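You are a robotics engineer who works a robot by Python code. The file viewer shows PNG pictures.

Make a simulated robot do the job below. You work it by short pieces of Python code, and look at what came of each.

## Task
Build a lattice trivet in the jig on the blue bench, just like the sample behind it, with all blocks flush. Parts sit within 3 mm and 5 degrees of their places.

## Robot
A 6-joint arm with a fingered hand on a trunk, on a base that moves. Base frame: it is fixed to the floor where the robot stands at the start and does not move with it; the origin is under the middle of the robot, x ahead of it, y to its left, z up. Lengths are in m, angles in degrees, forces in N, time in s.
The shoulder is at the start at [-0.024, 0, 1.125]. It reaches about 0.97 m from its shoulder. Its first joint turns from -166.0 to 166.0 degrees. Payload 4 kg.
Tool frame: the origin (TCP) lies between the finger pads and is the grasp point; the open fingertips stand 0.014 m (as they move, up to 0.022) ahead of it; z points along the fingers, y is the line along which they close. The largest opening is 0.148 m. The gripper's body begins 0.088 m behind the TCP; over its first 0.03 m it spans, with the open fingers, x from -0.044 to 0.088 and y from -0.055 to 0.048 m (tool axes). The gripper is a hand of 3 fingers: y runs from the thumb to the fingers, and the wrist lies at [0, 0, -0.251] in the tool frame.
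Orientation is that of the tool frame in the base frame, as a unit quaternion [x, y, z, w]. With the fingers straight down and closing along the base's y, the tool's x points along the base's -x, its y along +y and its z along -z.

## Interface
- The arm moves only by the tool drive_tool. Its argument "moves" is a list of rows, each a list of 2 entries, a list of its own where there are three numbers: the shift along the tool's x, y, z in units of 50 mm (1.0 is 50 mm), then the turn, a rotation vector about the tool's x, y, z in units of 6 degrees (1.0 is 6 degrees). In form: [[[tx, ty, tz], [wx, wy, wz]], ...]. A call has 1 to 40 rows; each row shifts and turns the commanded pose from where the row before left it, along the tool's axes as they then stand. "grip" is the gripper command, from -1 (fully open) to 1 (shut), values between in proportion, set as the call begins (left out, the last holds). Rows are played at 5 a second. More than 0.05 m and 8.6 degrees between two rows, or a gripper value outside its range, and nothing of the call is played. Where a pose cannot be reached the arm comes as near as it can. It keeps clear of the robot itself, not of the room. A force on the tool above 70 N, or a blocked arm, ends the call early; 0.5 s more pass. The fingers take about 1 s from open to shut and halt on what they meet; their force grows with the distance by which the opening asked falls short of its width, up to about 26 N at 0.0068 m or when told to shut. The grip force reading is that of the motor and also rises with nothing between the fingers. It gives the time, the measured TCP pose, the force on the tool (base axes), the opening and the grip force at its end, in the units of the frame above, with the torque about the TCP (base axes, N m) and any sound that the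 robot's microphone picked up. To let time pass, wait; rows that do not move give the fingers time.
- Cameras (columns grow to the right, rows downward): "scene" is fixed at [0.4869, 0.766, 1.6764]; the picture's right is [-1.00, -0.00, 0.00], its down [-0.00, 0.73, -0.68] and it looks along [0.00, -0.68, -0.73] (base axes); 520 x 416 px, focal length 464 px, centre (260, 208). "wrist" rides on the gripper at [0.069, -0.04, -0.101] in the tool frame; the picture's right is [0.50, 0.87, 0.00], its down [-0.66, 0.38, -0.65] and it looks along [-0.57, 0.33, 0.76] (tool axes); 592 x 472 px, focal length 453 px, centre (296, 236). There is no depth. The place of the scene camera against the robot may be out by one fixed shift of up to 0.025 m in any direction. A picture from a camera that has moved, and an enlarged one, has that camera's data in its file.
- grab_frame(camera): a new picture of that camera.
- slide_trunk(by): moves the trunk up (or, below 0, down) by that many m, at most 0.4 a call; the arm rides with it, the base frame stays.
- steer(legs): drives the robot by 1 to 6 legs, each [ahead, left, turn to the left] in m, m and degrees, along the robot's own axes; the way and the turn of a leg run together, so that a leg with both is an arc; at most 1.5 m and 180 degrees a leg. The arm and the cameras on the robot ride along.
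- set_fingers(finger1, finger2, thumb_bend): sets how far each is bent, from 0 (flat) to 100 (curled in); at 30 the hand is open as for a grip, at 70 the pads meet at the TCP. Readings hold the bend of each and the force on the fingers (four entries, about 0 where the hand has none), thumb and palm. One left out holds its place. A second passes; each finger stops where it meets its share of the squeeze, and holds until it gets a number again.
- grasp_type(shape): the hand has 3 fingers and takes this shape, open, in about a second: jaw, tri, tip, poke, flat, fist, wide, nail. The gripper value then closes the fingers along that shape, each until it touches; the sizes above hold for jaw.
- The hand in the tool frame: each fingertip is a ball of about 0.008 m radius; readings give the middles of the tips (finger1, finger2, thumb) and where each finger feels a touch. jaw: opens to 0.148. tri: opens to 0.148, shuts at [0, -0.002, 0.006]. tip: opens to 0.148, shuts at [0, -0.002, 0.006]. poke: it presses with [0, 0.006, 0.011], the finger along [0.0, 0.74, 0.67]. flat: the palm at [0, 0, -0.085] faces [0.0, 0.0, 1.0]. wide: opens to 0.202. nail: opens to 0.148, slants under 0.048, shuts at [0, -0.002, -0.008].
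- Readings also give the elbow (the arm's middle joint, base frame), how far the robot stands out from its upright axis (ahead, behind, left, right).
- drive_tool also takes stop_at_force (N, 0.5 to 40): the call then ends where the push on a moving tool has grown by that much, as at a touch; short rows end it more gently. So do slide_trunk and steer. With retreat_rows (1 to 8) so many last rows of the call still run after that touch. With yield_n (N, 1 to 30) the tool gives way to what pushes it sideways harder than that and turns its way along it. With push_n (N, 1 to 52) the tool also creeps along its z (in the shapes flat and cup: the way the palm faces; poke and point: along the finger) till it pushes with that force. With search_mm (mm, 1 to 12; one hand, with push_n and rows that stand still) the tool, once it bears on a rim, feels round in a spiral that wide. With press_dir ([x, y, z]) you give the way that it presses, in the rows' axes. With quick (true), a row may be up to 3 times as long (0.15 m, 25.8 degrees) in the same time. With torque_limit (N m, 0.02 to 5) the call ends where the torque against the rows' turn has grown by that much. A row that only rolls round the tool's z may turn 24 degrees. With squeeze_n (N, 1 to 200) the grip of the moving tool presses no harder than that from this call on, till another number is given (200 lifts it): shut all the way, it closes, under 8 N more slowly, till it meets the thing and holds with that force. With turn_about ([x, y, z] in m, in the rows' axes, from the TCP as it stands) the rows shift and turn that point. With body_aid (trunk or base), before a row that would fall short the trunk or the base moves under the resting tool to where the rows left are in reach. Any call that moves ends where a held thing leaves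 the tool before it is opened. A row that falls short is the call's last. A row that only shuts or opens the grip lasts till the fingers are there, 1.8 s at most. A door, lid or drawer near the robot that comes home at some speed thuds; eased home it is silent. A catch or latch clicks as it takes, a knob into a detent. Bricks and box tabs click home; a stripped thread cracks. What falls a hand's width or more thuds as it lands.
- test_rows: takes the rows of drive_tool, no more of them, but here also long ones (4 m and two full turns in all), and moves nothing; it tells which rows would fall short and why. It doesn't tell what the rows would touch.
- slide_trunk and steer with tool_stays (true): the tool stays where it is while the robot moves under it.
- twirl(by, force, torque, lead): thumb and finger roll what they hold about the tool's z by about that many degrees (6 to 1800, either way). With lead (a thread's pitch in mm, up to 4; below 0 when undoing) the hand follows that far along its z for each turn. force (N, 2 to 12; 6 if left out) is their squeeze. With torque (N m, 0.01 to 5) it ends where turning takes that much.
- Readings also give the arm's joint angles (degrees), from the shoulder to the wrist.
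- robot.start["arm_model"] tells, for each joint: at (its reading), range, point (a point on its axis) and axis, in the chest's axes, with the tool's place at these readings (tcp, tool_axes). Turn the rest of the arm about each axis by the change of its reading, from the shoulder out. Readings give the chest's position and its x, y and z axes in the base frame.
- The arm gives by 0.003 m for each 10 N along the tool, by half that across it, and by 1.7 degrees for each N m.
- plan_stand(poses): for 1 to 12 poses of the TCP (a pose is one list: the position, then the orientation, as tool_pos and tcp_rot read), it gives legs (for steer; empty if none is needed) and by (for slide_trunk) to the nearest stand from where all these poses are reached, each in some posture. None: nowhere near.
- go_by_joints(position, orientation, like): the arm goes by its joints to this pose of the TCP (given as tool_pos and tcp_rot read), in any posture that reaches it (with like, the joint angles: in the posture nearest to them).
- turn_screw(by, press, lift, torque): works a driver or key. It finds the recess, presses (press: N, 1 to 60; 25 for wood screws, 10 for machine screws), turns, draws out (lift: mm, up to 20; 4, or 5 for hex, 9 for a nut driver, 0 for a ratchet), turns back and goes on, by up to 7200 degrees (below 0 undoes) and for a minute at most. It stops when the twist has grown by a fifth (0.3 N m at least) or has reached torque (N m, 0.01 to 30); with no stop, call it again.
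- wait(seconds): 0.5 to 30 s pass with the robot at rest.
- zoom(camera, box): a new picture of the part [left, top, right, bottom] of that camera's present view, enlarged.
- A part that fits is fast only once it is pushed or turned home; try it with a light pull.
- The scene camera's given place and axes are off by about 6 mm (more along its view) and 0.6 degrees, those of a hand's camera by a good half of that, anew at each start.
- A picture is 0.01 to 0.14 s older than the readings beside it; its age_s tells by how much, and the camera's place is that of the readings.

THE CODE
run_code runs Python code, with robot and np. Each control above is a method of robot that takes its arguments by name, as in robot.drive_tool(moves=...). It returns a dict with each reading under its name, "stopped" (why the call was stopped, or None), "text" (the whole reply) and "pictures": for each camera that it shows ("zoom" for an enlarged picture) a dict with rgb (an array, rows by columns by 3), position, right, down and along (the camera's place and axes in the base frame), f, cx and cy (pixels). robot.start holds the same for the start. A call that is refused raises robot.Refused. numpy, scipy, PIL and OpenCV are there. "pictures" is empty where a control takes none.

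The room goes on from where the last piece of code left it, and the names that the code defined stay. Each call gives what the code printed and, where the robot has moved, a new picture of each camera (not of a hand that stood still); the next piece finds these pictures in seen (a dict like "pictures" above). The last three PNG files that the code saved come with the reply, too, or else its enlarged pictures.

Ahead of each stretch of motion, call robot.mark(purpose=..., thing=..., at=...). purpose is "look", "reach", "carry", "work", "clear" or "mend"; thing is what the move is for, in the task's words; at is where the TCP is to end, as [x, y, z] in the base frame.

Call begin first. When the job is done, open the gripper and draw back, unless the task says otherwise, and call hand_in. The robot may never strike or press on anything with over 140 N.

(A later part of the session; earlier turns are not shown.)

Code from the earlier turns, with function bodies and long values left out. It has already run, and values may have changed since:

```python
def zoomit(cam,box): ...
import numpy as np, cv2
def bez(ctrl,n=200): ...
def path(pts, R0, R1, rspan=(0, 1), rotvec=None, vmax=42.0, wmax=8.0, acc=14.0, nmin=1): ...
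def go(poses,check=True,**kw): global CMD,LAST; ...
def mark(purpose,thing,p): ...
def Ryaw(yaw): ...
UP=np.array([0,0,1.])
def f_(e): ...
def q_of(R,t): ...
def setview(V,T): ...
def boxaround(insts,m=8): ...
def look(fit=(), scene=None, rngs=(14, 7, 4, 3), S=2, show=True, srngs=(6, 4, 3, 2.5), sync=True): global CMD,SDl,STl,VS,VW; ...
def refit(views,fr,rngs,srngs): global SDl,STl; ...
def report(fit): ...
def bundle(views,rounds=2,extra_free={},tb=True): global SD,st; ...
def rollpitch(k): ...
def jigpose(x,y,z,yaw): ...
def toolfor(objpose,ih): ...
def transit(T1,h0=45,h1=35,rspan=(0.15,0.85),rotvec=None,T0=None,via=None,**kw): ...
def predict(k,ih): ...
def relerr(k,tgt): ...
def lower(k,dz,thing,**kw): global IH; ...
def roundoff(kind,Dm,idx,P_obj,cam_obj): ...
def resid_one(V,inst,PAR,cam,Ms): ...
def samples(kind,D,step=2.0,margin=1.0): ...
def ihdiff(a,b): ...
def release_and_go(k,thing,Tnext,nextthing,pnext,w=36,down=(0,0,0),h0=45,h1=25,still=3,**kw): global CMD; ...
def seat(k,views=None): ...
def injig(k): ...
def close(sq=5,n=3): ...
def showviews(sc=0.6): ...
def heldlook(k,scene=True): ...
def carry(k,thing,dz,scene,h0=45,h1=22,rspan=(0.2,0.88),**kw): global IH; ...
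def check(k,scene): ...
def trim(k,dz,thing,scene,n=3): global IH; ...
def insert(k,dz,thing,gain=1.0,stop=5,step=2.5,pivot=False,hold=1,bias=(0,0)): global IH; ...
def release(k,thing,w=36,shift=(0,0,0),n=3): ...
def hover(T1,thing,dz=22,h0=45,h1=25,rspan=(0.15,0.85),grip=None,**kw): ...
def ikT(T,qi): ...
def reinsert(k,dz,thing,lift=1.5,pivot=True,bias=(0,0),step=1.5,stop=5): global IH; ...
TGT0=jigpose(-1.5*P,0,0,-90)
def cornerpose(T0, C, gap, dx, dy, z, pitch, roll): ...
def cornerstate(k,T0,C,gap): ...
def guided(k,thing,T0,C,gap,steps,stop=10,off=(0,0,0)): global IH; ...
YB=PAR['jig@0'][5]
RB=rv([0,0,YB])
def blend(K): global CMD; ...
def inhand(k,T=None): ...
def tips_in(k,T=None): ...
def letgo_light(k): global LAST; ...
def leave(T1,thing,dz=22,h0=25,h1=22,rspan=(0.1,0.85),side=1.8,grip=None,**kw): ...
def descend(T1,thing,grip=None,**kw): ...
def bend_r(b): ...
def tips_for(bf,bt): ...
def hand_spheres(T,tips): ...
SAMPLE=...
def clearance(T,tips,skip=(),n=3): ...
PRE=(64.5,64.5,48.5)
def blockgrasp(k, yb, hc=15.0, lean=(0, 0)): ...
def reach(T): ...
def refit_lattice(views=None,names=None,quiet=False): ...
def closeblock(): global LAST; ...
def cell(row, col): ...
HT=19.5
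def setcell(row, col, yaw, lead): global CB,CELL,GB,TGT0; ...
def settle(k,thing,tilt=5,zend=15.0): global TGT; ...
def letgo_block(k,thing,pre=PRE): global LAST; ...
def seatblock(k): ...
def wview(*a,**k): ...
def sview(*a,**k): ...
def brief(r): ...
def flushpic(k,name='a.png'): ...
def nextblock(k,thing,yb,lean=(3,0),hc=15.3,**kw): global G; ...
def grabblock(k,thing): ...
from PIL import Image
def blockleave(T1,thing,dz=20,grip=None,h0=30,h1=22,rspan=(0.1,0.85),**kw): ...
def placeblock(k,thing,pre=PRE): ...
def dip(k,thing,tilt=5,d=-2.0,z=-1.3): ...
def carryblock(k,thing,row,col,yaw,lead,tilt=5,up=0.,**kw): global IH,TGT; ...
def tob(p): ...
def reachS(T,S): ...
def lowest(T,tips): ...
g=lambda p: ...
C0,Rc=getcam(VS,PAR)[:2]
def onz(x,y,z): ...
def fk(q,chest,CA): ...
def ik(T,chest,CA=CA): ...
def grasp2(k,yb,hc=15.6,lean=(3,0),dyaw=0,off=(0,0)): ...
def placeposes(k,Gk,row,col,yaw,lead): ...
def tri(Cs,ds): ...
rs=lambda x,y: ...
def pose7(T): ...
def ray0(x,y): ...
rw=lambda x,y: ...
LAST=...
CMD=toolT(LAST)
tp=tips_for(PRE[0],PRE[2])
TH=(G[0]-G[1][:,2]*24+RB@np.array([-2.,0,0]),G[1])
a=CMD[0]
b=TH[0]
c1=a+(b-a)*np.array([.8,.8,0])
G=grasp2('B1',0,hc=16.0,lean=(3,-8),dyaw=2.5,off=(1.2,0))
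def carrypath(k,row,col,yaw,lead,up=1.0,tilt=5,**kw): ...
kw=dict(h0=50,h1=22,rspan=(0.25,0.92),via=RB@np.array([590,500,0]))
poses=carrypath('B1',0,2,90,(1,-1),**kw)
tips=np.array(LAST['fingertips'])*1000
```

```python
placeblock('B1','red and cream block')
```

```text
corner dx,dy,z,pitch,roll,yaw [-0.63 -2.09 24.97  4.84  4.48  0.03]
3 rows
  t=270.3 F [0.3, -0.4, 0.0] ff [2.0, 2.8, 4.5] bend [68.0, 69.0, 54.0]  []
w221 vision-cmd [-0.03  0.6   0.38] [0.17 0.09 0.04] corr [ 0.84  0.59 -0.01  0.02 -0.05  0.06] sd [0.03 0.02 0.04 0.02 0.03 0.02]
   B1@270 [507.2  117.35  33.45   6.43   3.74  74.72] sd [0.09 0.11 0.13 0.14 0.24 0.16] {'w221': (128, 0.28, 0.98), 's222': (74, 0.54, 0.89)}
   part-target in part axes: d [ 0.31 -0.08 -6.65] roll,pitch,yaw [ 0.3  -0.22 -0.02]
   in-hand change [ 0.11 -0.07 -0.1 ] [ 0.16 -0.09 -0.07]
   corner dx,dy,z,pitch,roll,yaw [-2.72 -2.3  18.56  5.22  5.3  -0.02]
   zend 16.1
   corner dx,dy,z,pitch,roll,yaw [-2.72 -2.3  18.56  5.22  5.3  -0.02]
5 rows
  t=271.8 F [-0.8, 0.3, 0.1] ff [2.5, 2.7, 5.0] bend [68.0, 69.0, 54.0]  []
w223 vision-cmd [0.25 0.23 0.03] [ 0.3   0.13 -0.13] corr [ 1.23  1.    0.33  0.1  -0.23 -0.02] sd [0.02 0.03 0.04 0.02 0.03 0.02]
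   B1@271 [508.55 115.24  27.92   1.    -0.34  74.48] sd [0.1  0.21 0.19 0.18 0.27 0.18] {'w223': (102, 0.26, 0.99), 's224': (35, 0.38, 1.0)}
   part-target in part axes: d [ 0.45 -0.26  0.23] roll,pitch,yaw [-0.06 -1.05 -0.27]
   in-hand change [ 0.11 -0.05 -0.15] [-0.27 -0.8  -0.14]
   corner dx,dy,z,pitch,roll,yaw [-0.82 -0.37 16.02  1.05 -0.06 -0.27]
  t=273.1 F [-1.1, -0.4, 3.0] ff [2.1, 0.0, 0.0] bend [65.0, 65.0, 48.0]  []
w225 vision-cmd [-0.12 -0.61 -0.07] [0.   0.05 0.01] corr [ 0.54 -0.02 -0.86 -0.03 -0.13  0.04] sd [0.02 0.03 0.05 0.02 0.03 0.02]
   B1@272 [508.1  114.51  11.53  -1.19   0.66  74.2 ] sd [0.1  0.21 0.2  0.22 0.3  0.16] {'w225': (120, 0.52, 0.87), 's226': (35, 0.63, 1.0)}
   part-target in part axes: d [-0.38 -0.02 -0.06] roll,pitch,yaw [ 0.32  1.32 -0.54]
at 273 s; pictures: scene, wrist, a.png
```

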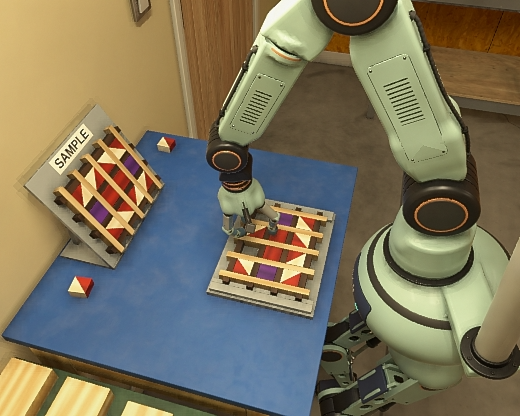

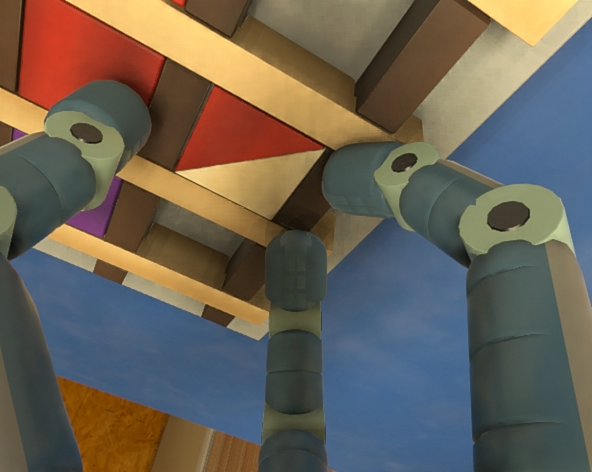

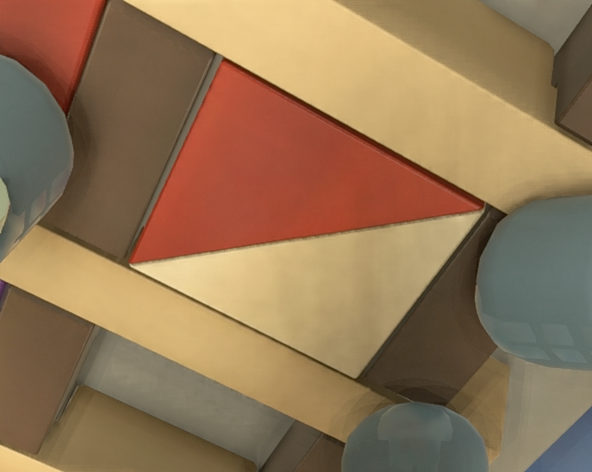

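```python
G_=blockgrasp('B2',-90,hc=16.0,lean=(2,0)); print(reach(G_),clearance(G_,tp,skip=['B2'],n=3))
kw=dict(h0=32,h1=24,rspan=(0.1,0.7),via=RB@np.array([590,490,0]))
poses=transit((G_[0]+UP*20,G_[1]),vmax=42,acc=12,**kw)
for T in poses: print(tob(T[0]).round(0),round(T[0][2]-859.5),clearance(T,tp,n=2))
assert min(clearance(T,tp,n=1)[0][0] for T in poses[2:])>8
nextblock('B2','red and cream block',-90,lean=(2,0),hc=16.0,**kw)
```

```text
697 [(13.9, 'wall', 'housing'), (18.0, 'board', 'palm'), (36.9, 'sbase', 'mid1')]
[478. 246.] 55 [(6.3, 'D2', 'tip0'), (6.6, 'L3', 'tip0')]
[482. 253.] 70 [(21.5, 'L3', 'tip0'), (21.9, 'D2', 'tip0')]
[493. 278.] 79 [(32.2, 'D2', 'tip0'), (34.0, 'L3', 'tip0')]
[512. 312.] 84 [(38.9, 'L2', 'tip0'), (44.1, 'D2', 'tip2')]
[532. 345.] 86 [(43.9, 'D2', 'tip2'), (44.3, 'B3', 'tip2')]
[555. 377.] 87 [(44.9, 'L1', 'tip2'), (47.1, 'D2', 'tip2')]
[581. 406.] 88 [(57.9, 'L1', 'tip2'), (58.5, 'jig', 'tip2')]
[611. 431.] 88 [(74.3, 'jig', 'tip2'), (85.8, 'L1', 'tip2')]
[645. 450.] 87 [(86.0, 'lattice', 'prox1'), (99.7, 'board', 'mid1')]
[682. 464.] 86 [(62.4, 'lattice', 'prox1'), (70.7, 'board', 'prox1')]
[720. 470.] 83 [(41.4, 'board', 'prox1'), (44.7, 'lattice', 'prox1')]
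[758. 471.] 77 [(19.2, 'board', 'prox1'), (40.1, 'lattice', 'prox1')]
[784. 470.] 65 [(18.5, 'board', 'prox1'), (19.1, 'wall', 'housing')]
[789. 470.] 48 [(14.0, 'wall', 'housing'), (15.9, 'B2', 'tip1')]
[789. 470.] 41 [(10.0, 'B2', 'tip1'), (13.9, 'wall', 'housing')]
B2 reach 697 [(13.9, 'wall', 'housing'), (18.0, 'board', 'palm')]
15 rows
  t=276.6 F [0.0, -0.2, 0.0] ff [0.1, 0.1, 0.0] bend [64.0, 64.0, 48.0]  []
w227 vision-cmd [ 0.67  1.23 -1.27] [-0.19 -0.11  0.24] corr [-0.24  1.16 -0.13  0.12 -0.    0.09] sd [0.05 0.09 0.14 0.08 0.09 0.07]
   tips [[-28.4, -17.9, 33.3], [-28.9, 16.3, 34.1], [30.2, -0.2, 35.3]]
at 277 s; pictures: scene, wrist, a.png
```

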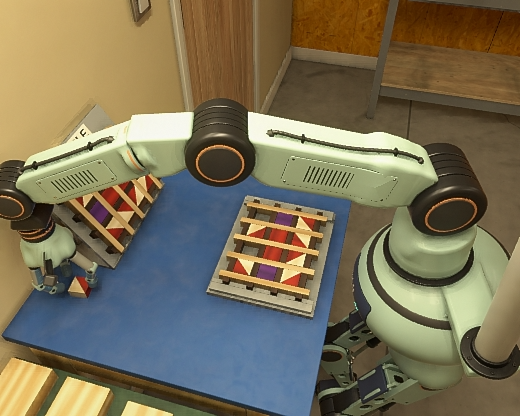

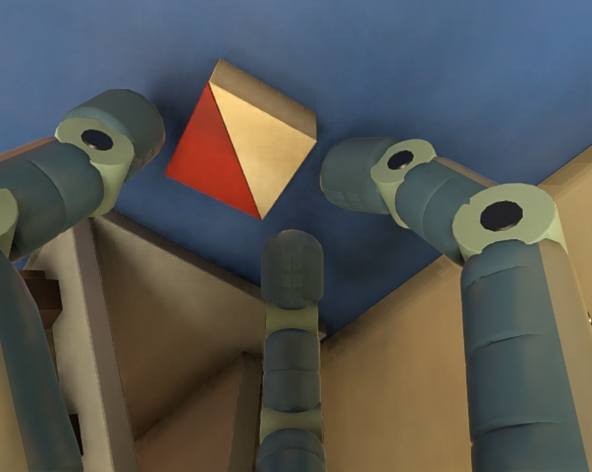

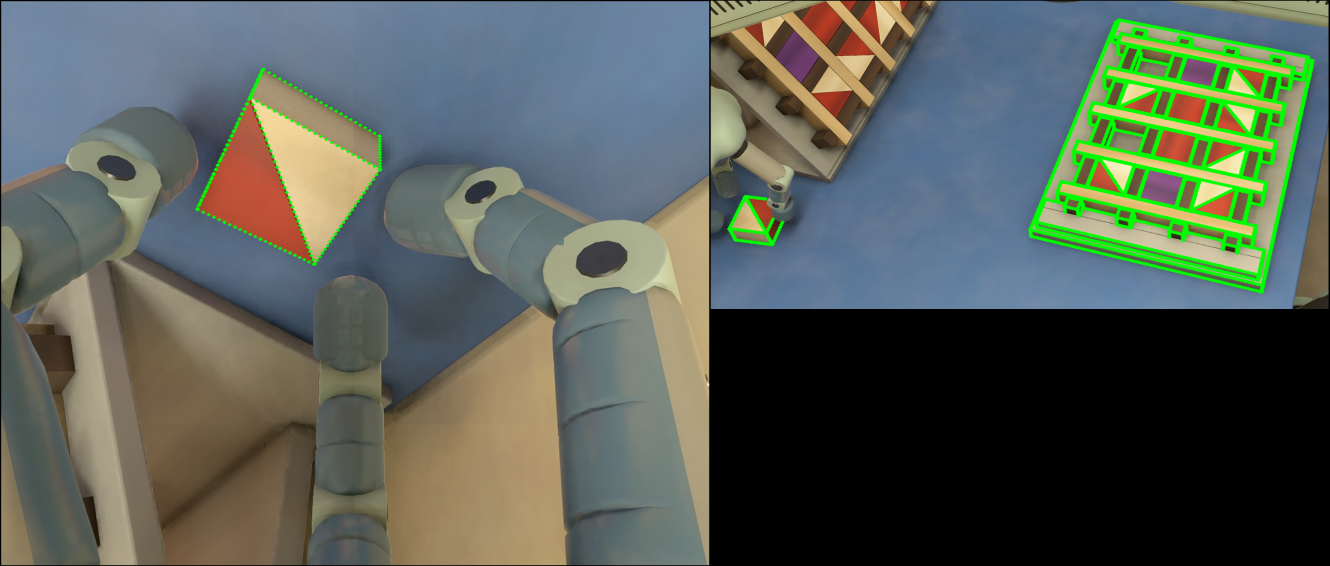

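```python
refit_lattice(views=[VS]); grabblock('B2','red and cream block')
```

```text
lattice {'D1': [25.24, -0.11, -90.16], 'D2': [75.51, 1.14, -90.04], 'D3': [-25.03, 1.18, -90.04], 'D4': [-75.13, 1.14, -89.96], 'L1': [0.29, 100.04, 0.02], 'L2': [0.31, 50.25, 179.99], 'L3': [0.32, -0.15, -179.8], 'L5': [0.3, -50.19, -0.12], 'L4': [0.16, -100.44, 0.06]}
4 rows
  t=277.6 F [0.6, 0.7, -0.7] ff [0.0, 0.0, 0.0] bend [64.0, 64.0, 48.0]  []
  t=278.8 F [0.7, -0.1, 1.6] ff [2.0, 1.7, 3.5] bend [67.0, 67.0, 54.0]  []
w229 vision-cmd [-0.23 -0.15  0.07] [-0.22 -0.03  0.12] corr [ 0.66  1.02 -0.32 -0.   -0.01  0.01] sd [0.22 0.3  0.46 0.1  0.1  0.09]
   B2@282 [ 868.03  247.41    0.02   -0.31   -0.03 -188.39] sd [0.24 0.31 0.47 0.16 0.21 0.13] {'w229': (124, 0.16, 0.99), 's230': (97, 0.21, 1.0)}
   moved [ 1.52 -0.52  0.02 -0.31 -0.03 -0.34] pitch(+x end up) -0.07 roll(+y side up) 0.31 tips [[-24.1, -11.9, 15.8], [-24.9, 10.9, 15.9], [24.3, 0.5, 14.9]]
at 279 s; pictures: scene, wrist, a.png
```

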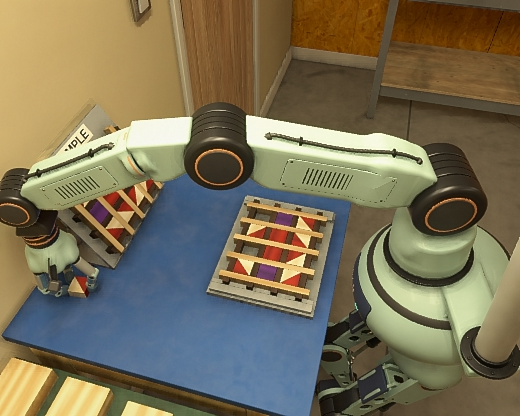

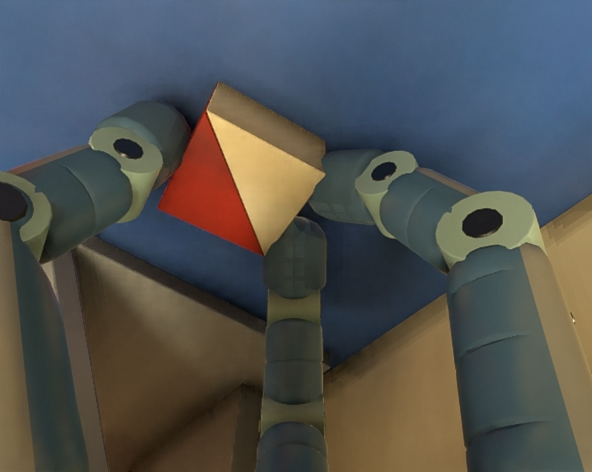

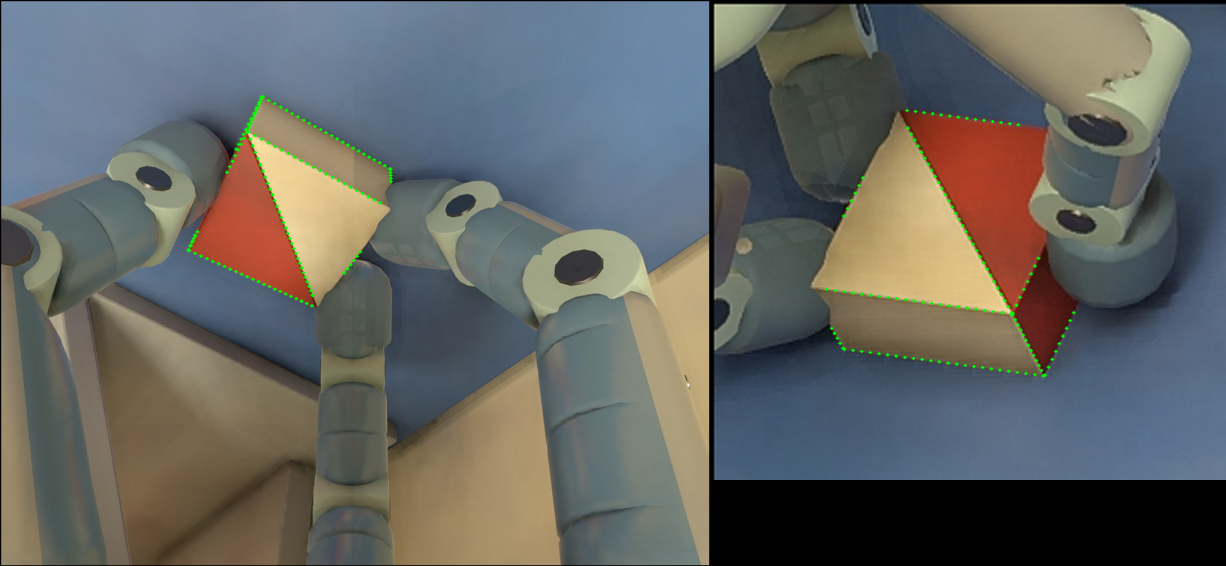

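```python
kw=dict(h0=50,h1=22,rspan=(0.22,0.92),via=RB@np.array([600,480,0]))
poses=carrypath('B2',0,3,-90,(1,1),**kw); tips=np.array(LAST['fingertips'])*1000
cl=[clearance(T,tips,skip=['B2'],n=1)[0] for T in poses]; print(cl)
assert min(c[0] for c in cl)>8
s=carryblock('B2','red and cream block',0,3,-90,(1,1),up=1.0,**kw)
```

```text
cell [ 50.24 -75.34] play [0.75 0.59]
[(14.3, 'wall', 'housing'), (14.9, 'wall', 'housing'), (22.3, 'board', 'prox1'), (23.7, 'board', 'prox1'), (45.4, 'board', 'prox1'), (62.0, 'lattice', 'prox1'), (77.8, 'lattice', 'prox1'), (87.6, 'jig', 'tip2'), (75.4, 'L1', 'tip2'), (64.5, 'L1', 'tip2'), (57.0, 'L2', 'tip2'), (50.3, 'L2', 'tip2'), (47.1, 'L2', 'tip0'), (41.7, 'L2', 'tip0'), (38.1, 'L3', 'tip1'), (34.5, 'D2', 'tip1'), (29.2, 'B1', 'tip1'), (19.0, 'L5', 'tip1'), (13.2, 'L5', 'tip1')]
cell [ 50.24 -75.34] play [0.75 0.59]
reach 354 turn [ 1.8  7.7 83.1]
19 rows
  t=283.1 F [-0.2, -0.5, 0.1] ff [1.8, 1.5, 3.4] bend [67.0, 67.0, 54.0]  []
w231 vision-cmd [0.65 1.26 0.45] [-0.16  0.22 -0.21] corr [ 0.41 -0.06  0.77 -0.04 -0.09  0.04] sd [0.03 0.03 0.03 0.03 0.03 0.02]
   B2@283 [ 494.14   67.2    39.91   -3.14    6.01 -104.97] sd [0.09 0.09 0.13 0.31 0.19 0.16] {'w231': (119, 0.19, 0.99), 's232': (28, 0.27, 1.0)}
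   poor: {('w231', 'D2@274'): (66, 0.99, 0.55)}
   part-target in part axes: d [-1.44  0.2   0.02] roll,pitch,yaw [0.03 0.39 0.3 ]
   in-hand change [-0.09  0.19  0.62] [0.21 0.58 0.51]
cell [ 50.23 -75.33] play [0.74 0.61]
   corner dx,dy,z,pitch,roll,yaw [-0.29 -1.64 25.31  4.61  4.99  0.28]
   tips [[-24.4, -12.1, 15.3], [-24.8, 11.1, 16.2], [24.3, 0.3, 15.8]]
at 283 s; pictures: scene, wrist, a.png
```

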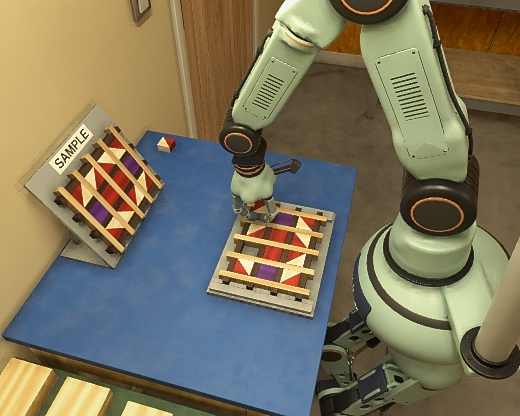

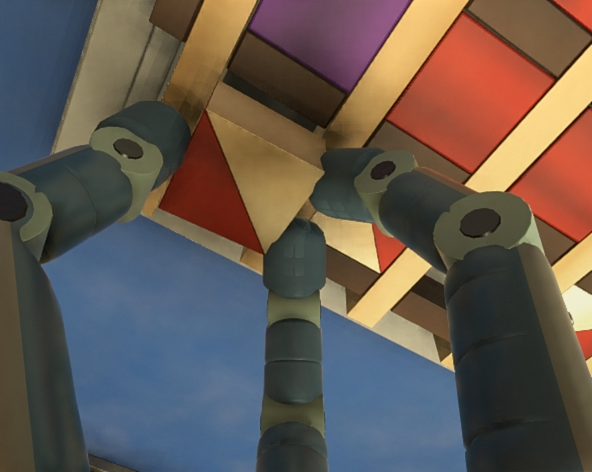

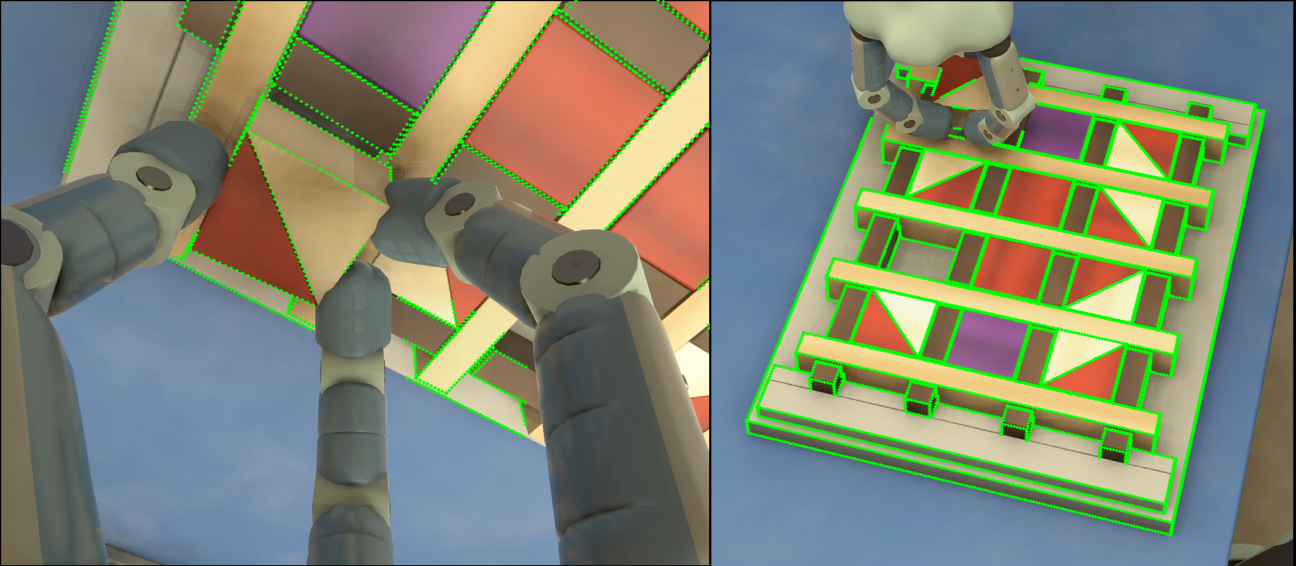

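```python
placeblock('B2','red and cream block')
```

```text
corner dx,dy,z,pitch,roll,yaw [-0.29 -1.64 25.31  4.61  4.99  0.28]
3 rows
  t=284.1 F [-0.7, -0.9, -0.2] ff [1.9, 1.5, 3.4] bend [67.0, 67.0, 54.0]  []
w233 vision-cmd [-1.22  0.54 -0.17] [ 0.37 -0.04 -0.24] corr [ 1.87 -0.96 -1.26 -0.01 -0.05 -0.11] sd [0.03 0.02 0.03 0.03 0.03 0.02]
   B2@293 [ 491.92   66.35   32.88   -3.64    6.19 -105.59] sd [0.1  0.1  0.14 0.34 0.2  0.16] {'w233': (117, 0.26, 0.97), 's234': (26, 0.31, 1.0)}
   part-target in part axes: d [-0.66 -1.08 -7.24] roll,pitch,yaw [-0.02 -0.14 -0.34]
   in-hand change [ 0.08 -0.17 -0.22] [ 0.06 -0.53 -0.14]
   corner dx,dy,z,pitch,roll,yaw [-1.91 -3.38 18.1   5.15  5.   -0.34]
   zend 15.8
   corner dx,dy,z,pitch,roll,yaw [-1.91 -3.38 18.1   5.15  5.   -0.34]
5 rows
  t=285.5 F [-0.3, -0.6, -1.1] ff [2.1, 1.6, 3.6] bend [67.0, 67.0, 54.0]  []
w235 vision-cmd [-0.32 -0.22  0.15] [-0.07  0.19  0.16] corr [ 1.16 -0.65 -0.17  0.15 -0.13 -0.03] sd [0.02 0.02 0.03 0.03 0.03 0.02]
   B2@294 [ 495.27   66.41   27.37    0.17   -0.75 -104.86] sd [0.13 0.09 0.13 0.29 0.23 0.17] {'w235': (98, 0.31, 0.98), 's236': (34, 0.32, 1.0)}
   part-target in part axes: d [ 0.12  0.61 -0.02] roll,pitch,yaw [0.68 0.36 0.4 ]
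   in-hand change [-0.49 -0.03  0.21] [0.85 0.47 0.24]
   corner dx,dy,z,pitch,roll,yaw [-0.6  -0.26 16.1  -0.36 -0.68  0.4 ]
  t=286.6 F [0.8, -0.7, 0.3] ff [0.0, 0.0, 0.0] bend [64.0, 64.0, 48.0]  []
w237 vision-cmd [-0.21  0.02 -0.12] [-0.19  0.    0.04] corr [ 1.02 -0.85 -0.41  0.02 -0.23 -0.02] sd [0.03 0.02 0.03 0.03 0.03 0.02]
   B2@295 [ 494.25   65.96   11.71   -0.22   -0.34 -105.38] sd [0.1  0.09 0.09 0.27 0.21 0.12] {'w237': (125, 0.64, 1.0), 's238': (50, 0.42, 1.0)}
   poor: {('w237', 'L4@292'): (69, 2.4, 0.28)}
   part-target in part axes: d [ 0.82 -0.25  0.12] roll,pitch,yaw [ 0.38 -0.12 -0.12]
at 287 s; pictures: scene, wrist, a.png
```

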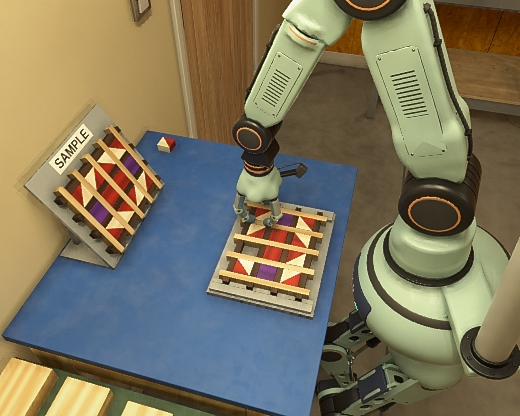

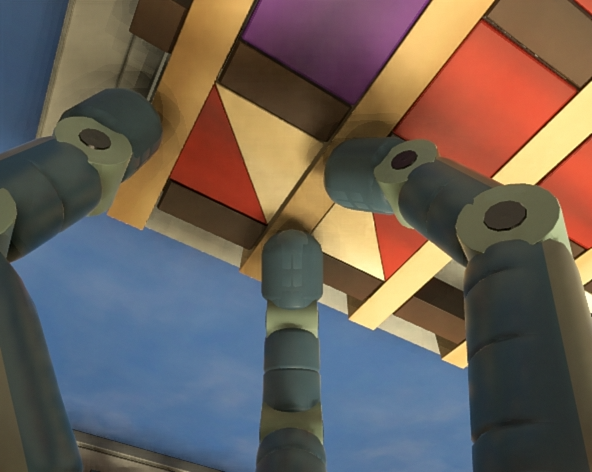

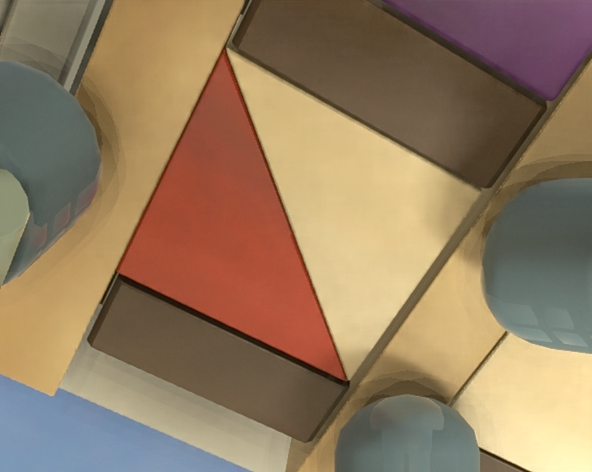

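```python
G_=blockgrasp('B6',0,hc=16.0,lean=(3,-1)); print(reach(G_),clearance(G_,tp,skip=['B6'],n=3))
kw=dict(h0=32,h1=24,rspan=(0.1,0.8))
poses=transit((G_[0]+UP*20,G_[1]),vmax=42,acc=12,**kw)
cl=[clearance(T,tp,n=1)[0] for T in poses]; print(cl)
assert min(c[0] for c in cl[2:])>8
nextblock('B6','red and cream block',0,lean=(3,-1),hc=16.0,**kw)
```

```text
690 [(31.7, 'wall', 'housing'), (60.7, 'board', 'palm'), (72.4, 'lattice', 'palm')]
[(9.9, 'L5', 'tip1'), (24.6, 'L5', 'tip1'), (33.4, 'B2', 'tip0'), (37.9, 'L4', 'tip0'), (52.5, 'L4', 'tip0'), (75.9, 'jig', 'tip0'), (87.8, 'lattice', 'prox1'), (63.5, 'lattice', 'prox1'), (50.8, 'lattice', 'prox1'), (49.8, 'board', 'prox1'), (44.9, 'B6', 'tip2'), (31.5, 'B6', 'tip0'), (15.2, 'B6', 'tip0'), (9.3, 'B6', 'tip0')]
B6 reach 690 [(31.7, 'wall', 'housing'), (60.7, 'board', 'palm')]
14 rows
  t=289.9 F [0.0, -0.5, -0.5] ff [0.0, 0.1, 0.0] bend [64.0, 64.0, 48.0]  []
w239 vision-cmd [ 2.45  0.28 -0.58] [ 0.25 -0.13  0.04] corr [ 1.21 -0.08 -0.1  -0.03 -0.04  0.05] sd [0.08 0.05 0.13 0.09 0.09 0.07]
   tips [[14.9, -30.1, 34.0], [-19.6, -30.0, 35.0], [-1.9, 29.1, 36.6]]
at 290 s; pictures: scene, wrist, a.png
```

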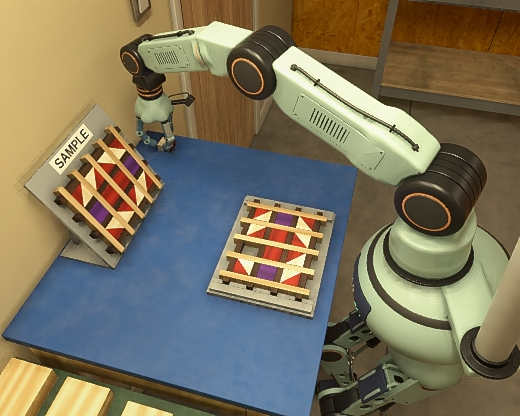

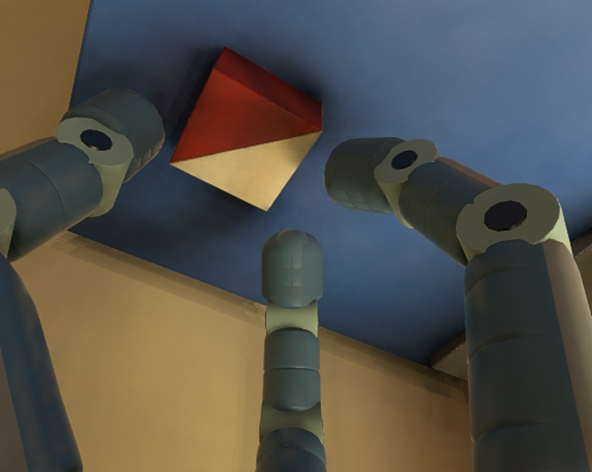

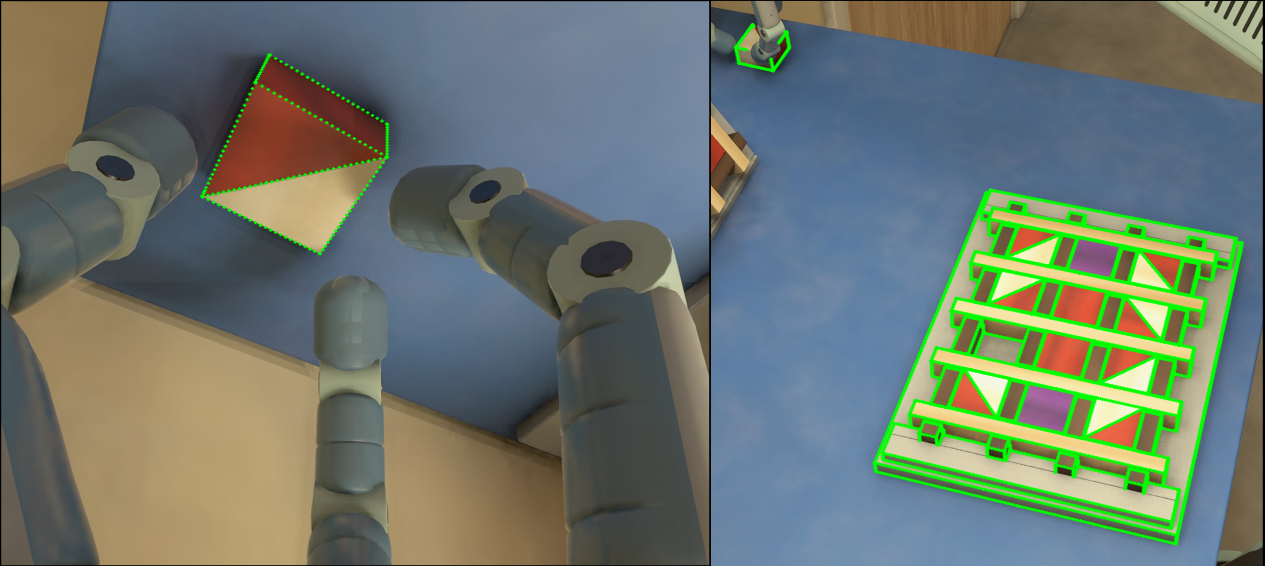

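```python
refit_lattice(views=[VS])
ps_=zoomit('scene',[20,110,190,270]); pj_=zoomit('scene',[195,185,365,321])
print(ps_['rgb'].shape,{k:v for k,v in ps_.items() if k in('f','cx','cy')})
import cv2
def rect(p,R_,t_,half=(105,130),s=3.):
    f=p['f']; xs=np.arange(int(2*half[1]*s)); ys=np.arange(int(2*half[0]*s)); X,Y=np.meshgrid(xs,ys)
    Pw=t_+np.stack([half[0]-Y/s,half[1]-X/s,0*X],-1)@R_.T; q=(Pw-C0)@Rc
    return cv2.remap(p['rgb'],(p['cx']+f*q[...,0]/q[...,2]-.5).astype(np.float32),(p['cy']+f*q[...,1]/q[...,2]-.5).astype(np.float32),cv2.INTER_CUBIC)
print(SAMPLE[1])
Rj,tj=jigpose(0,0,19.5,0); J=rect(pj_,Rj,tj)
nm,Rs,ts,Bs=SAMPLE[1]; cs_=np.array([(Bs[0,0]+Bs[0,1])/2,(Bs[0,2]+Bs[0,3])/2,Bs[0,5]])
Sx=rect(ps_,Rs,ts+Rs@cs_)
Image.fromarray(np.hstack([Sx,J])).save('a.png')
```

```text
lattice {'D1': [25.28, -0.14, -90.12], 'D2': [75.59, 1.22, -90.02], 'D3': [-24.99, 1.17, -90.05], 'D4': [-75.13, 1.16, -89.96], 'L1': [0.29, 100.04, 0.01], 'L2': [0.31, 50.2, 179.97], 'L3': [0.31, -0.2, -179.82], 'L5': [0.3, -49.99, -0.03], 'L4': [0.18, -100.61, -0.1]}
(416, 520, 3) {'f': 1205.8, 'cx': 663.0, 'cy': 254.8}
('lattice', array([[ 0.4896,  0.2631, -0.8313],
       [-0.1335,  0.9648,  0.2267],
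       [ 0.8617,  0.    ,  0.5074]]), array([814.8236, 195.3928, 865.5105]), array([[  10. ,  198. , -258. ,  -22. ,    0. ,   19.5]]))
at 290 s; pictures: a.png
```

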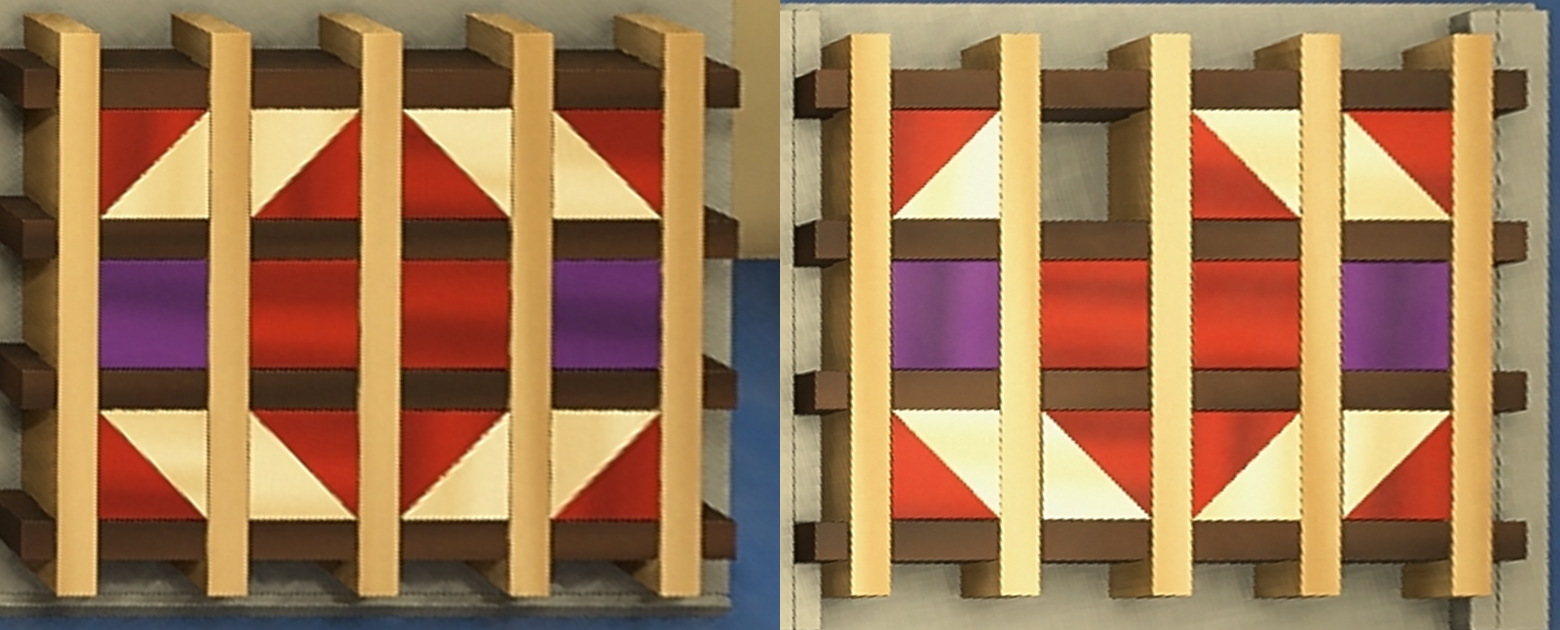

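```python
grabblock('B6','red and cream block')
```

```text
4 rows
  t=290.9 F [0.3, 0.5, 0.7] ff [0.0, 0.0, 0.0] bend [64.0, 64.0, 48.0]  []
  t=292.2 F [-0.4, -1.2, 1.1] ff [2.0, 2.5, 4.7] bend [67.0, 67.0, 55.0]  []
w241 vision-cmd [-1.36 -0.41  2.04] [-0.24 -0.12  0.03] corr [ 1.19  0.4  -0.19  0.01 -0.01  0.  ] sd [0.17 0.46 0.38 0.1  0.1  0.1 ]
   B6@305 [ 754.38 -207.03    0.77    0.17    0.04 -197.05] sd [0.16 0.47 0.38 0.28 0.2  0.19] {'w241': (130, 0.5, 0.95), 's242': (49, 0.23, 0.84)}
   moved [-0.67  1.36  0.77  0.17  0.04  0.81] pitch(+x end up) 0.08 roll(+y side up) -0.15 tips [[11.3, -25.2, 16.2], [-10.9, -24.9, 15.4], [-0.0, 23.9, 16.3]]
at 292 s; pictures: scene, wrist, a.png
```

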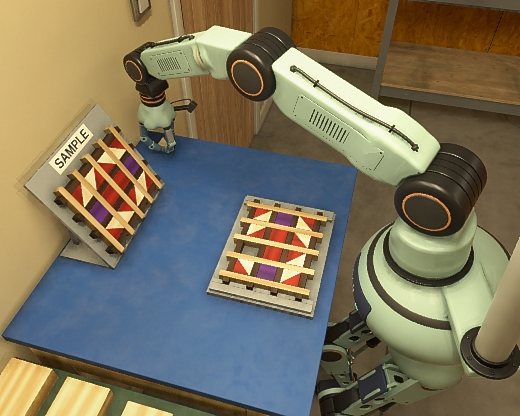

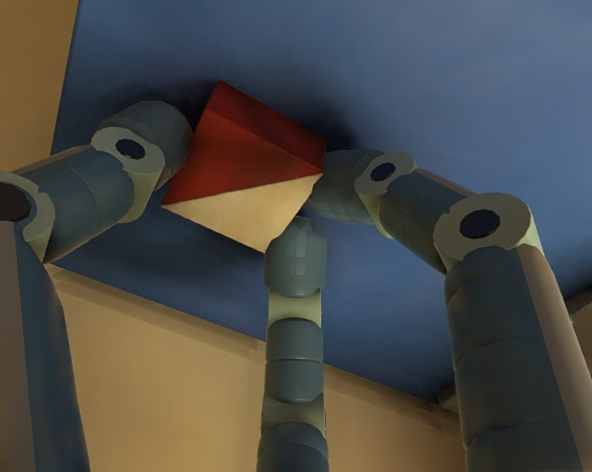

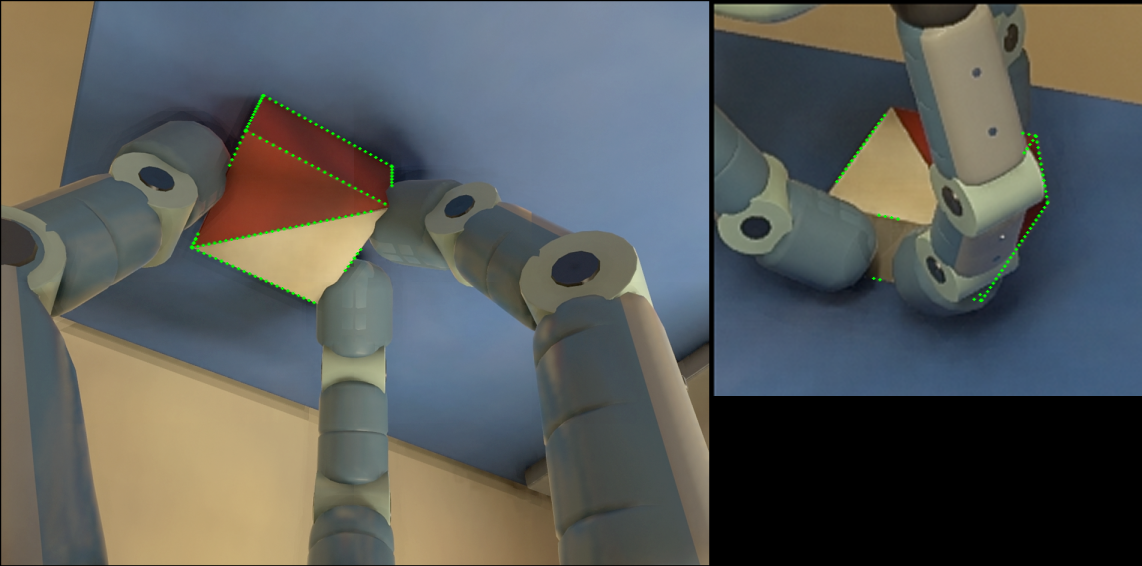

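```python
kw=dict(h0=50,h1=22,rspan=(0.15,0.9),via=RB@np.array([620,90,0]))
poses=carrypath('B6',0,1,180,(1,1),**kw); tips=np.array(LAST['fingertips'])*1000
cl=[clearance(T,tips,skip=['B6'],n=1)[0] for T in poses]; print(cl)
assert min(c[0] for c in cl)>8
s=carryblock('B6','red and cream block',0,1,180,(1,1),up=1.5,**kw)
```

```text
cell [50.47 25.07] play [0.67 0.65]
[(32.9, 'wall', 'housing'), (33.4, 'wall', 'housing'), (40.2, 'wall', 'housing'), (58.0, 'board', 'prox1'), (54.1, 'board', 'prox1'), (55.1, 'lattice', 'prox1'), (68.0, 'lattice', 'prox1'), (89.8, 'lattice', 'prox1'), (89.9, 'jig', 'tip0'), (71.2, 'L4', 'tip0'), (54.1, 'L5', 'tip0'), (44.4, 'L5', 'tip0'), (38.4, 'L3', 'tip1'), (34.2, 'D2', 'tip1'), (28.8, 'D2', 'tip1'), (18.4, 'L2', 'tip1'), (12.8, 'L2', 'tip1')]
cell [50.47 25.07] play [0.67 0.65]
reach 358 turn [-3.7  6.1  1.8]
17 rows
  t=295.9 F [0.0, 0.2, -0.3] ff [1.9, 2.8, 4.6] bend [67.0, 67.0, 55.0]  []
w243 vision-cmd [-1.74  0.34 -0.4 ] [ 0.14  0.09 -0.14] corr [ 0.03 -0.6   1.06 -0.09  0.01  0.09] sd [0.03 0.03 0.03 0.03 0.03 0.01]
   B6@306 [518.1  163.42  39.94  -2.89   7.24 165.02] sd [0.1  0.1  0.14 0.3  0.17 0.17] {'w243': (128, 0.56, 0.99), 's244': (8, 0.23, 1.0)}
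   part-target in part axes: d [ 2.08 -0.16 -0.76] roll,pitch,yaw [-0.31 -1.22  0.34]
   in-hand change [0.27 0.2  0.14] [-0.18 -1.09  0.46]
cell [50.49 25.08] play [0.69 0.69]
   corner dx,dy,z,pitch,roll,yaw [-4.12 -1.66 24.97  6.23  4.67  0.29]
   tips [[10.9, -24.5, 15.6], [-11.1, -24.6, 17.5], [0.2, 24.0, 16.6]]
at 296 s; pictures: scene, wrist, a.png
```

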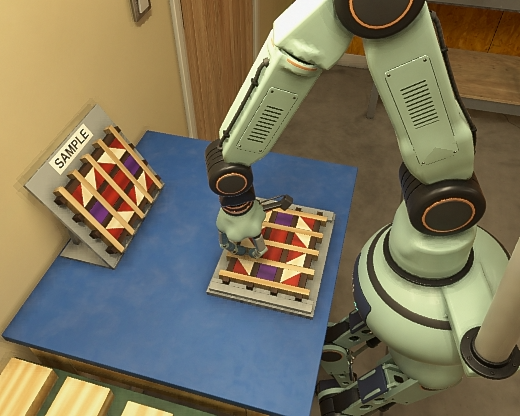

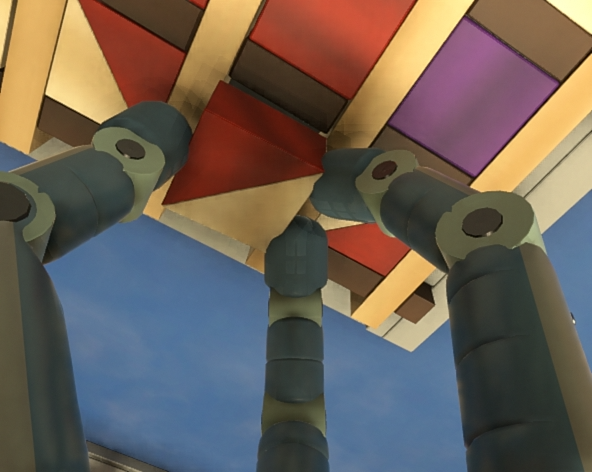

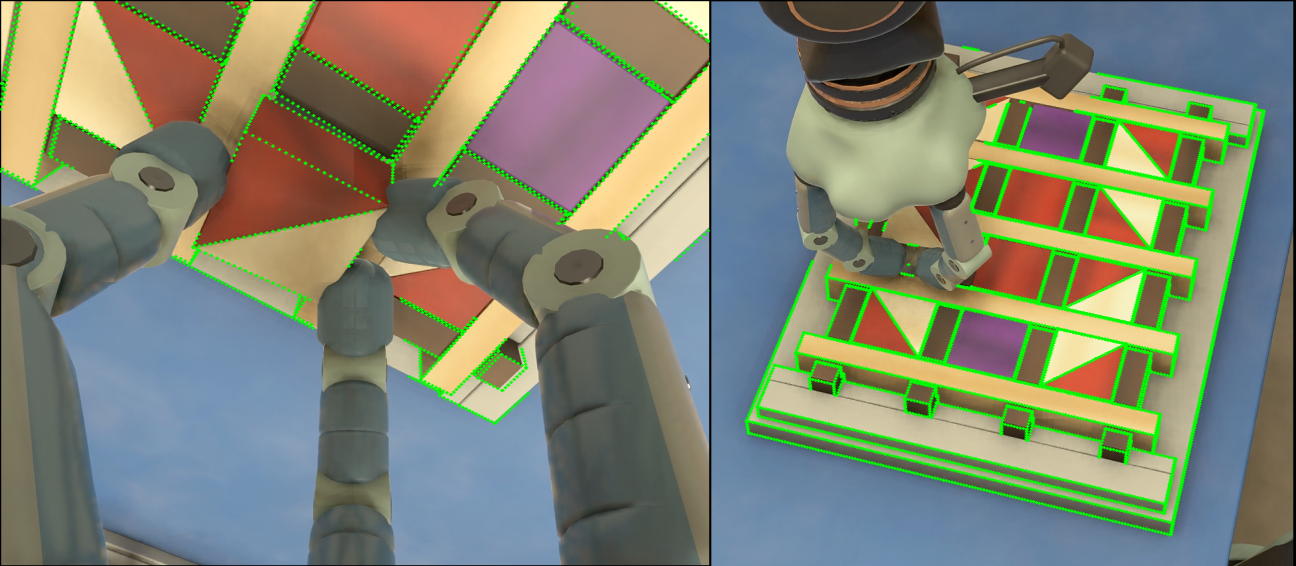

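```python
placeblock('B6','red and cream block')
```

```text
corner dx,dy,z,pitch,roll,yaw [-4.12 -1.66 24.97  6.23  4.67  0.29]
3 rows
  t=296.9 F [-0.4, 0.1, 0.8] ff [1.8, 2.8, 4.5] bend [67.0, 67.0, 55.0]  []
w245 vision-cmd [ 0.1  -0.88  0.25] [-0.03 -0.12  0.2 ] corr [ 1.12 -0.24 -1.07  0.07  0.03 -0.  ] sd [0.02 0.02 0.03 0.03 0.03 0.02]
   B6@316 [520.23 161.68  33.06  -3.62   5.96 164.89] sd [0.1  0.1  0.14 0.32 0.17 0.17] {'w245': (128, 0.54, 0.96), 's246': (7, 0.32, 0.86)}
   part-target in part axes: d [-1.02  0.37 -7.47] roll,pitch,yaw [0.06 0.2  0.13]
   in-hand change [-0.09 -0.03  0.11] [ 0.05  0.06 -0.06]
   corner dx,dy,z,pitch,roll,yaw [-1.51 -2.83 18.37  4.8   5.06  0.14]
   zend 15.3
   corner dx,dy,z,pitch,roll,yaw [-1.51 -2.83 18.37  4.8   5.06  0.14]
5 rows
  t=298.3 F [0.3, -0.4, 0.7] ff [1.8, 2.7, 4.7] bend [67.0, 68.0, 55.0]  []
w247 vision-cmd [-0.08 -0.13  0.98] [-0.11  0.16 -0.1 ] corr [ 1.46  0.54 -0.58  0.02 -0.04  0.09] sd [0.02 0.02 0.03 0.03 0.03 0.02]
   B6@317 [521.52 163.38  27.83  -0.45   0.17 165.02] sd [0.12 0.1  0.11 0.31 0.2  0.18] {'w247': (103, 0.52, 0.96), 's248': (22, 0.33, 1.0)}
   part-target in part axes: d [-0.16  0.07  0.94] roll,pitch,yaw [ 0.48 -0.05  0.28]
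   in-hand change [ 0.06 -0.2   0.09] [0.33 0.08 0.38]
   corner dx,dy,z,pitch,roll,yaw [-0.62 -0.67 16.07  0.05  0.48  0.28]
  t=299.5 F [0.1, -0.5, 0.4] ff [0.0, 0.0, 0.0] bend [64.0, 64.0, 48.0]  []
w249 vision-cmd [-0.22 -0.1   0.28] [-0.06  0.12 -0.01] corr [ 1.36  0.52 -0.71  0.02 -0.04  0.13] sd [0.03 0.02 0.03 0.03 0.03 0.02]
   B6@318 [521.86 163.8   11.83  -0.01   0.52 164.98] sd [0.1  0.09 0.09 0.28 0.21 0.13] {'w249': (126, 0.44, 0.97), 's250': (38, 0.62, 1.0)}
   poor: {('w249', 'L3@313'): (71, 2.8, 0.28)}
   part-target in part axes: d [-0.37 -0.42  0.25] roll,pitch,yaw [ 0.15 -0.5   0.23]
at 299 s; pictures: scene, wrist, a.png
```

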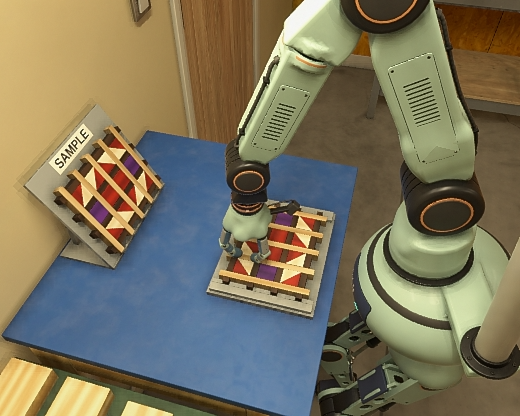

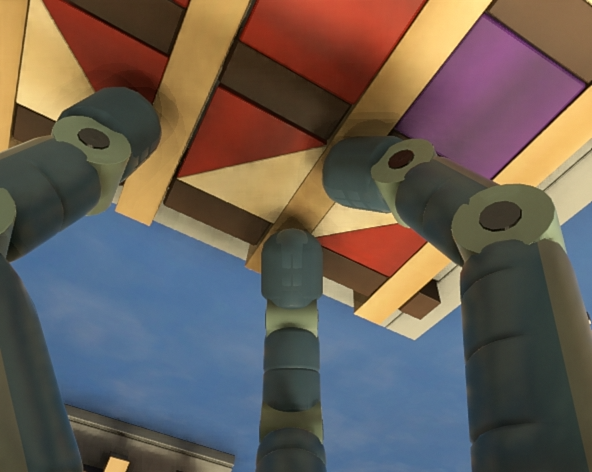

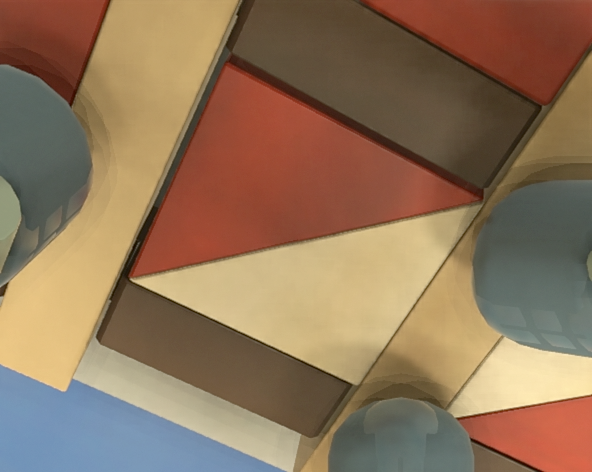

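```python
b=RB@np.array([470,120,859.5+190]); mark('clear','lattice trivet',b)
a=CMD[0]; R0_=CMD[1]
go([(a+UP*8,R0_),(a+UP*24,R0_),(a+UP*36,R0_)])
a=CMD[0]; go(path(bez([a,a+UP*70,b]),R0_,Ryaw(YB),vmax=40,acc=13),grip=-1)
pj_=zoomit('scene',[195,185,365,321]); ps_=zoomit('scene',[20,110,190,270])
Image.fromarray(np.hstack([rect(ps_,Rs,ts+Rs@cs_),rect(pj_,Rj,tj)])).save('a.png'); print(LAST['text'])
```

```text
3 rows
  t=300.4 F [0.6, 0.8, -0.7] ff [0.0, 0.1, 0.0] bend [64.0, 64.0, 48.0]  []
9 rows
  t=302.7 F [0.1, 0.1, -0.4] ff [0.1, 0.0, 0.0] bend [30.0, 30.0, 30.0]  []
clock: 302.7
tool_pos: [0.4823, -0.0061, 1.0489]
tcp_rot: [0.134, 0.991, 0.002, -0.001]
wrist_force: [0.1, 0.1, -0.4]
moment: [0.0, -0.03, -0.01]
gripper_width: 0.148
finger_force: 0.0
shape: jaw
bend: [30.0, 30.0, 30.0]
finger forces: [0.1, 0.0, 0.1, 0.0, 0.0, 0.0]
fingertips: [[0.0707, 0.0411, 0.0056], [-0.0709, 0.041, 0.0068], [0.0005, -0.0824, 0.0059]]
joint angles: [41.1, 0.3, 0.0, 124.1, 6.6, 50.2, -119.8]
elbow: [0.2769, 0.1972, 1.4913]
joints allow a turn about the tool's z of: [290.0, -50.0]
trunk travel left (down, up): [-0.275, 0.042]
robot x, y, heading: [0.224, 0.2212, 0.3]
stands out: [0.353, 0.278, 0.346, 0.318]
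chest position: [0.1668, 0.2214, 1.13]
chest axes: [[0.9912, -0.002, -0.1322], [0.002, 1.0, -0.0001], [0.1322, -0.0002, 0.9912]]
stops so far: 1
at 303 s; pictures: scene, wrist, a.png
```

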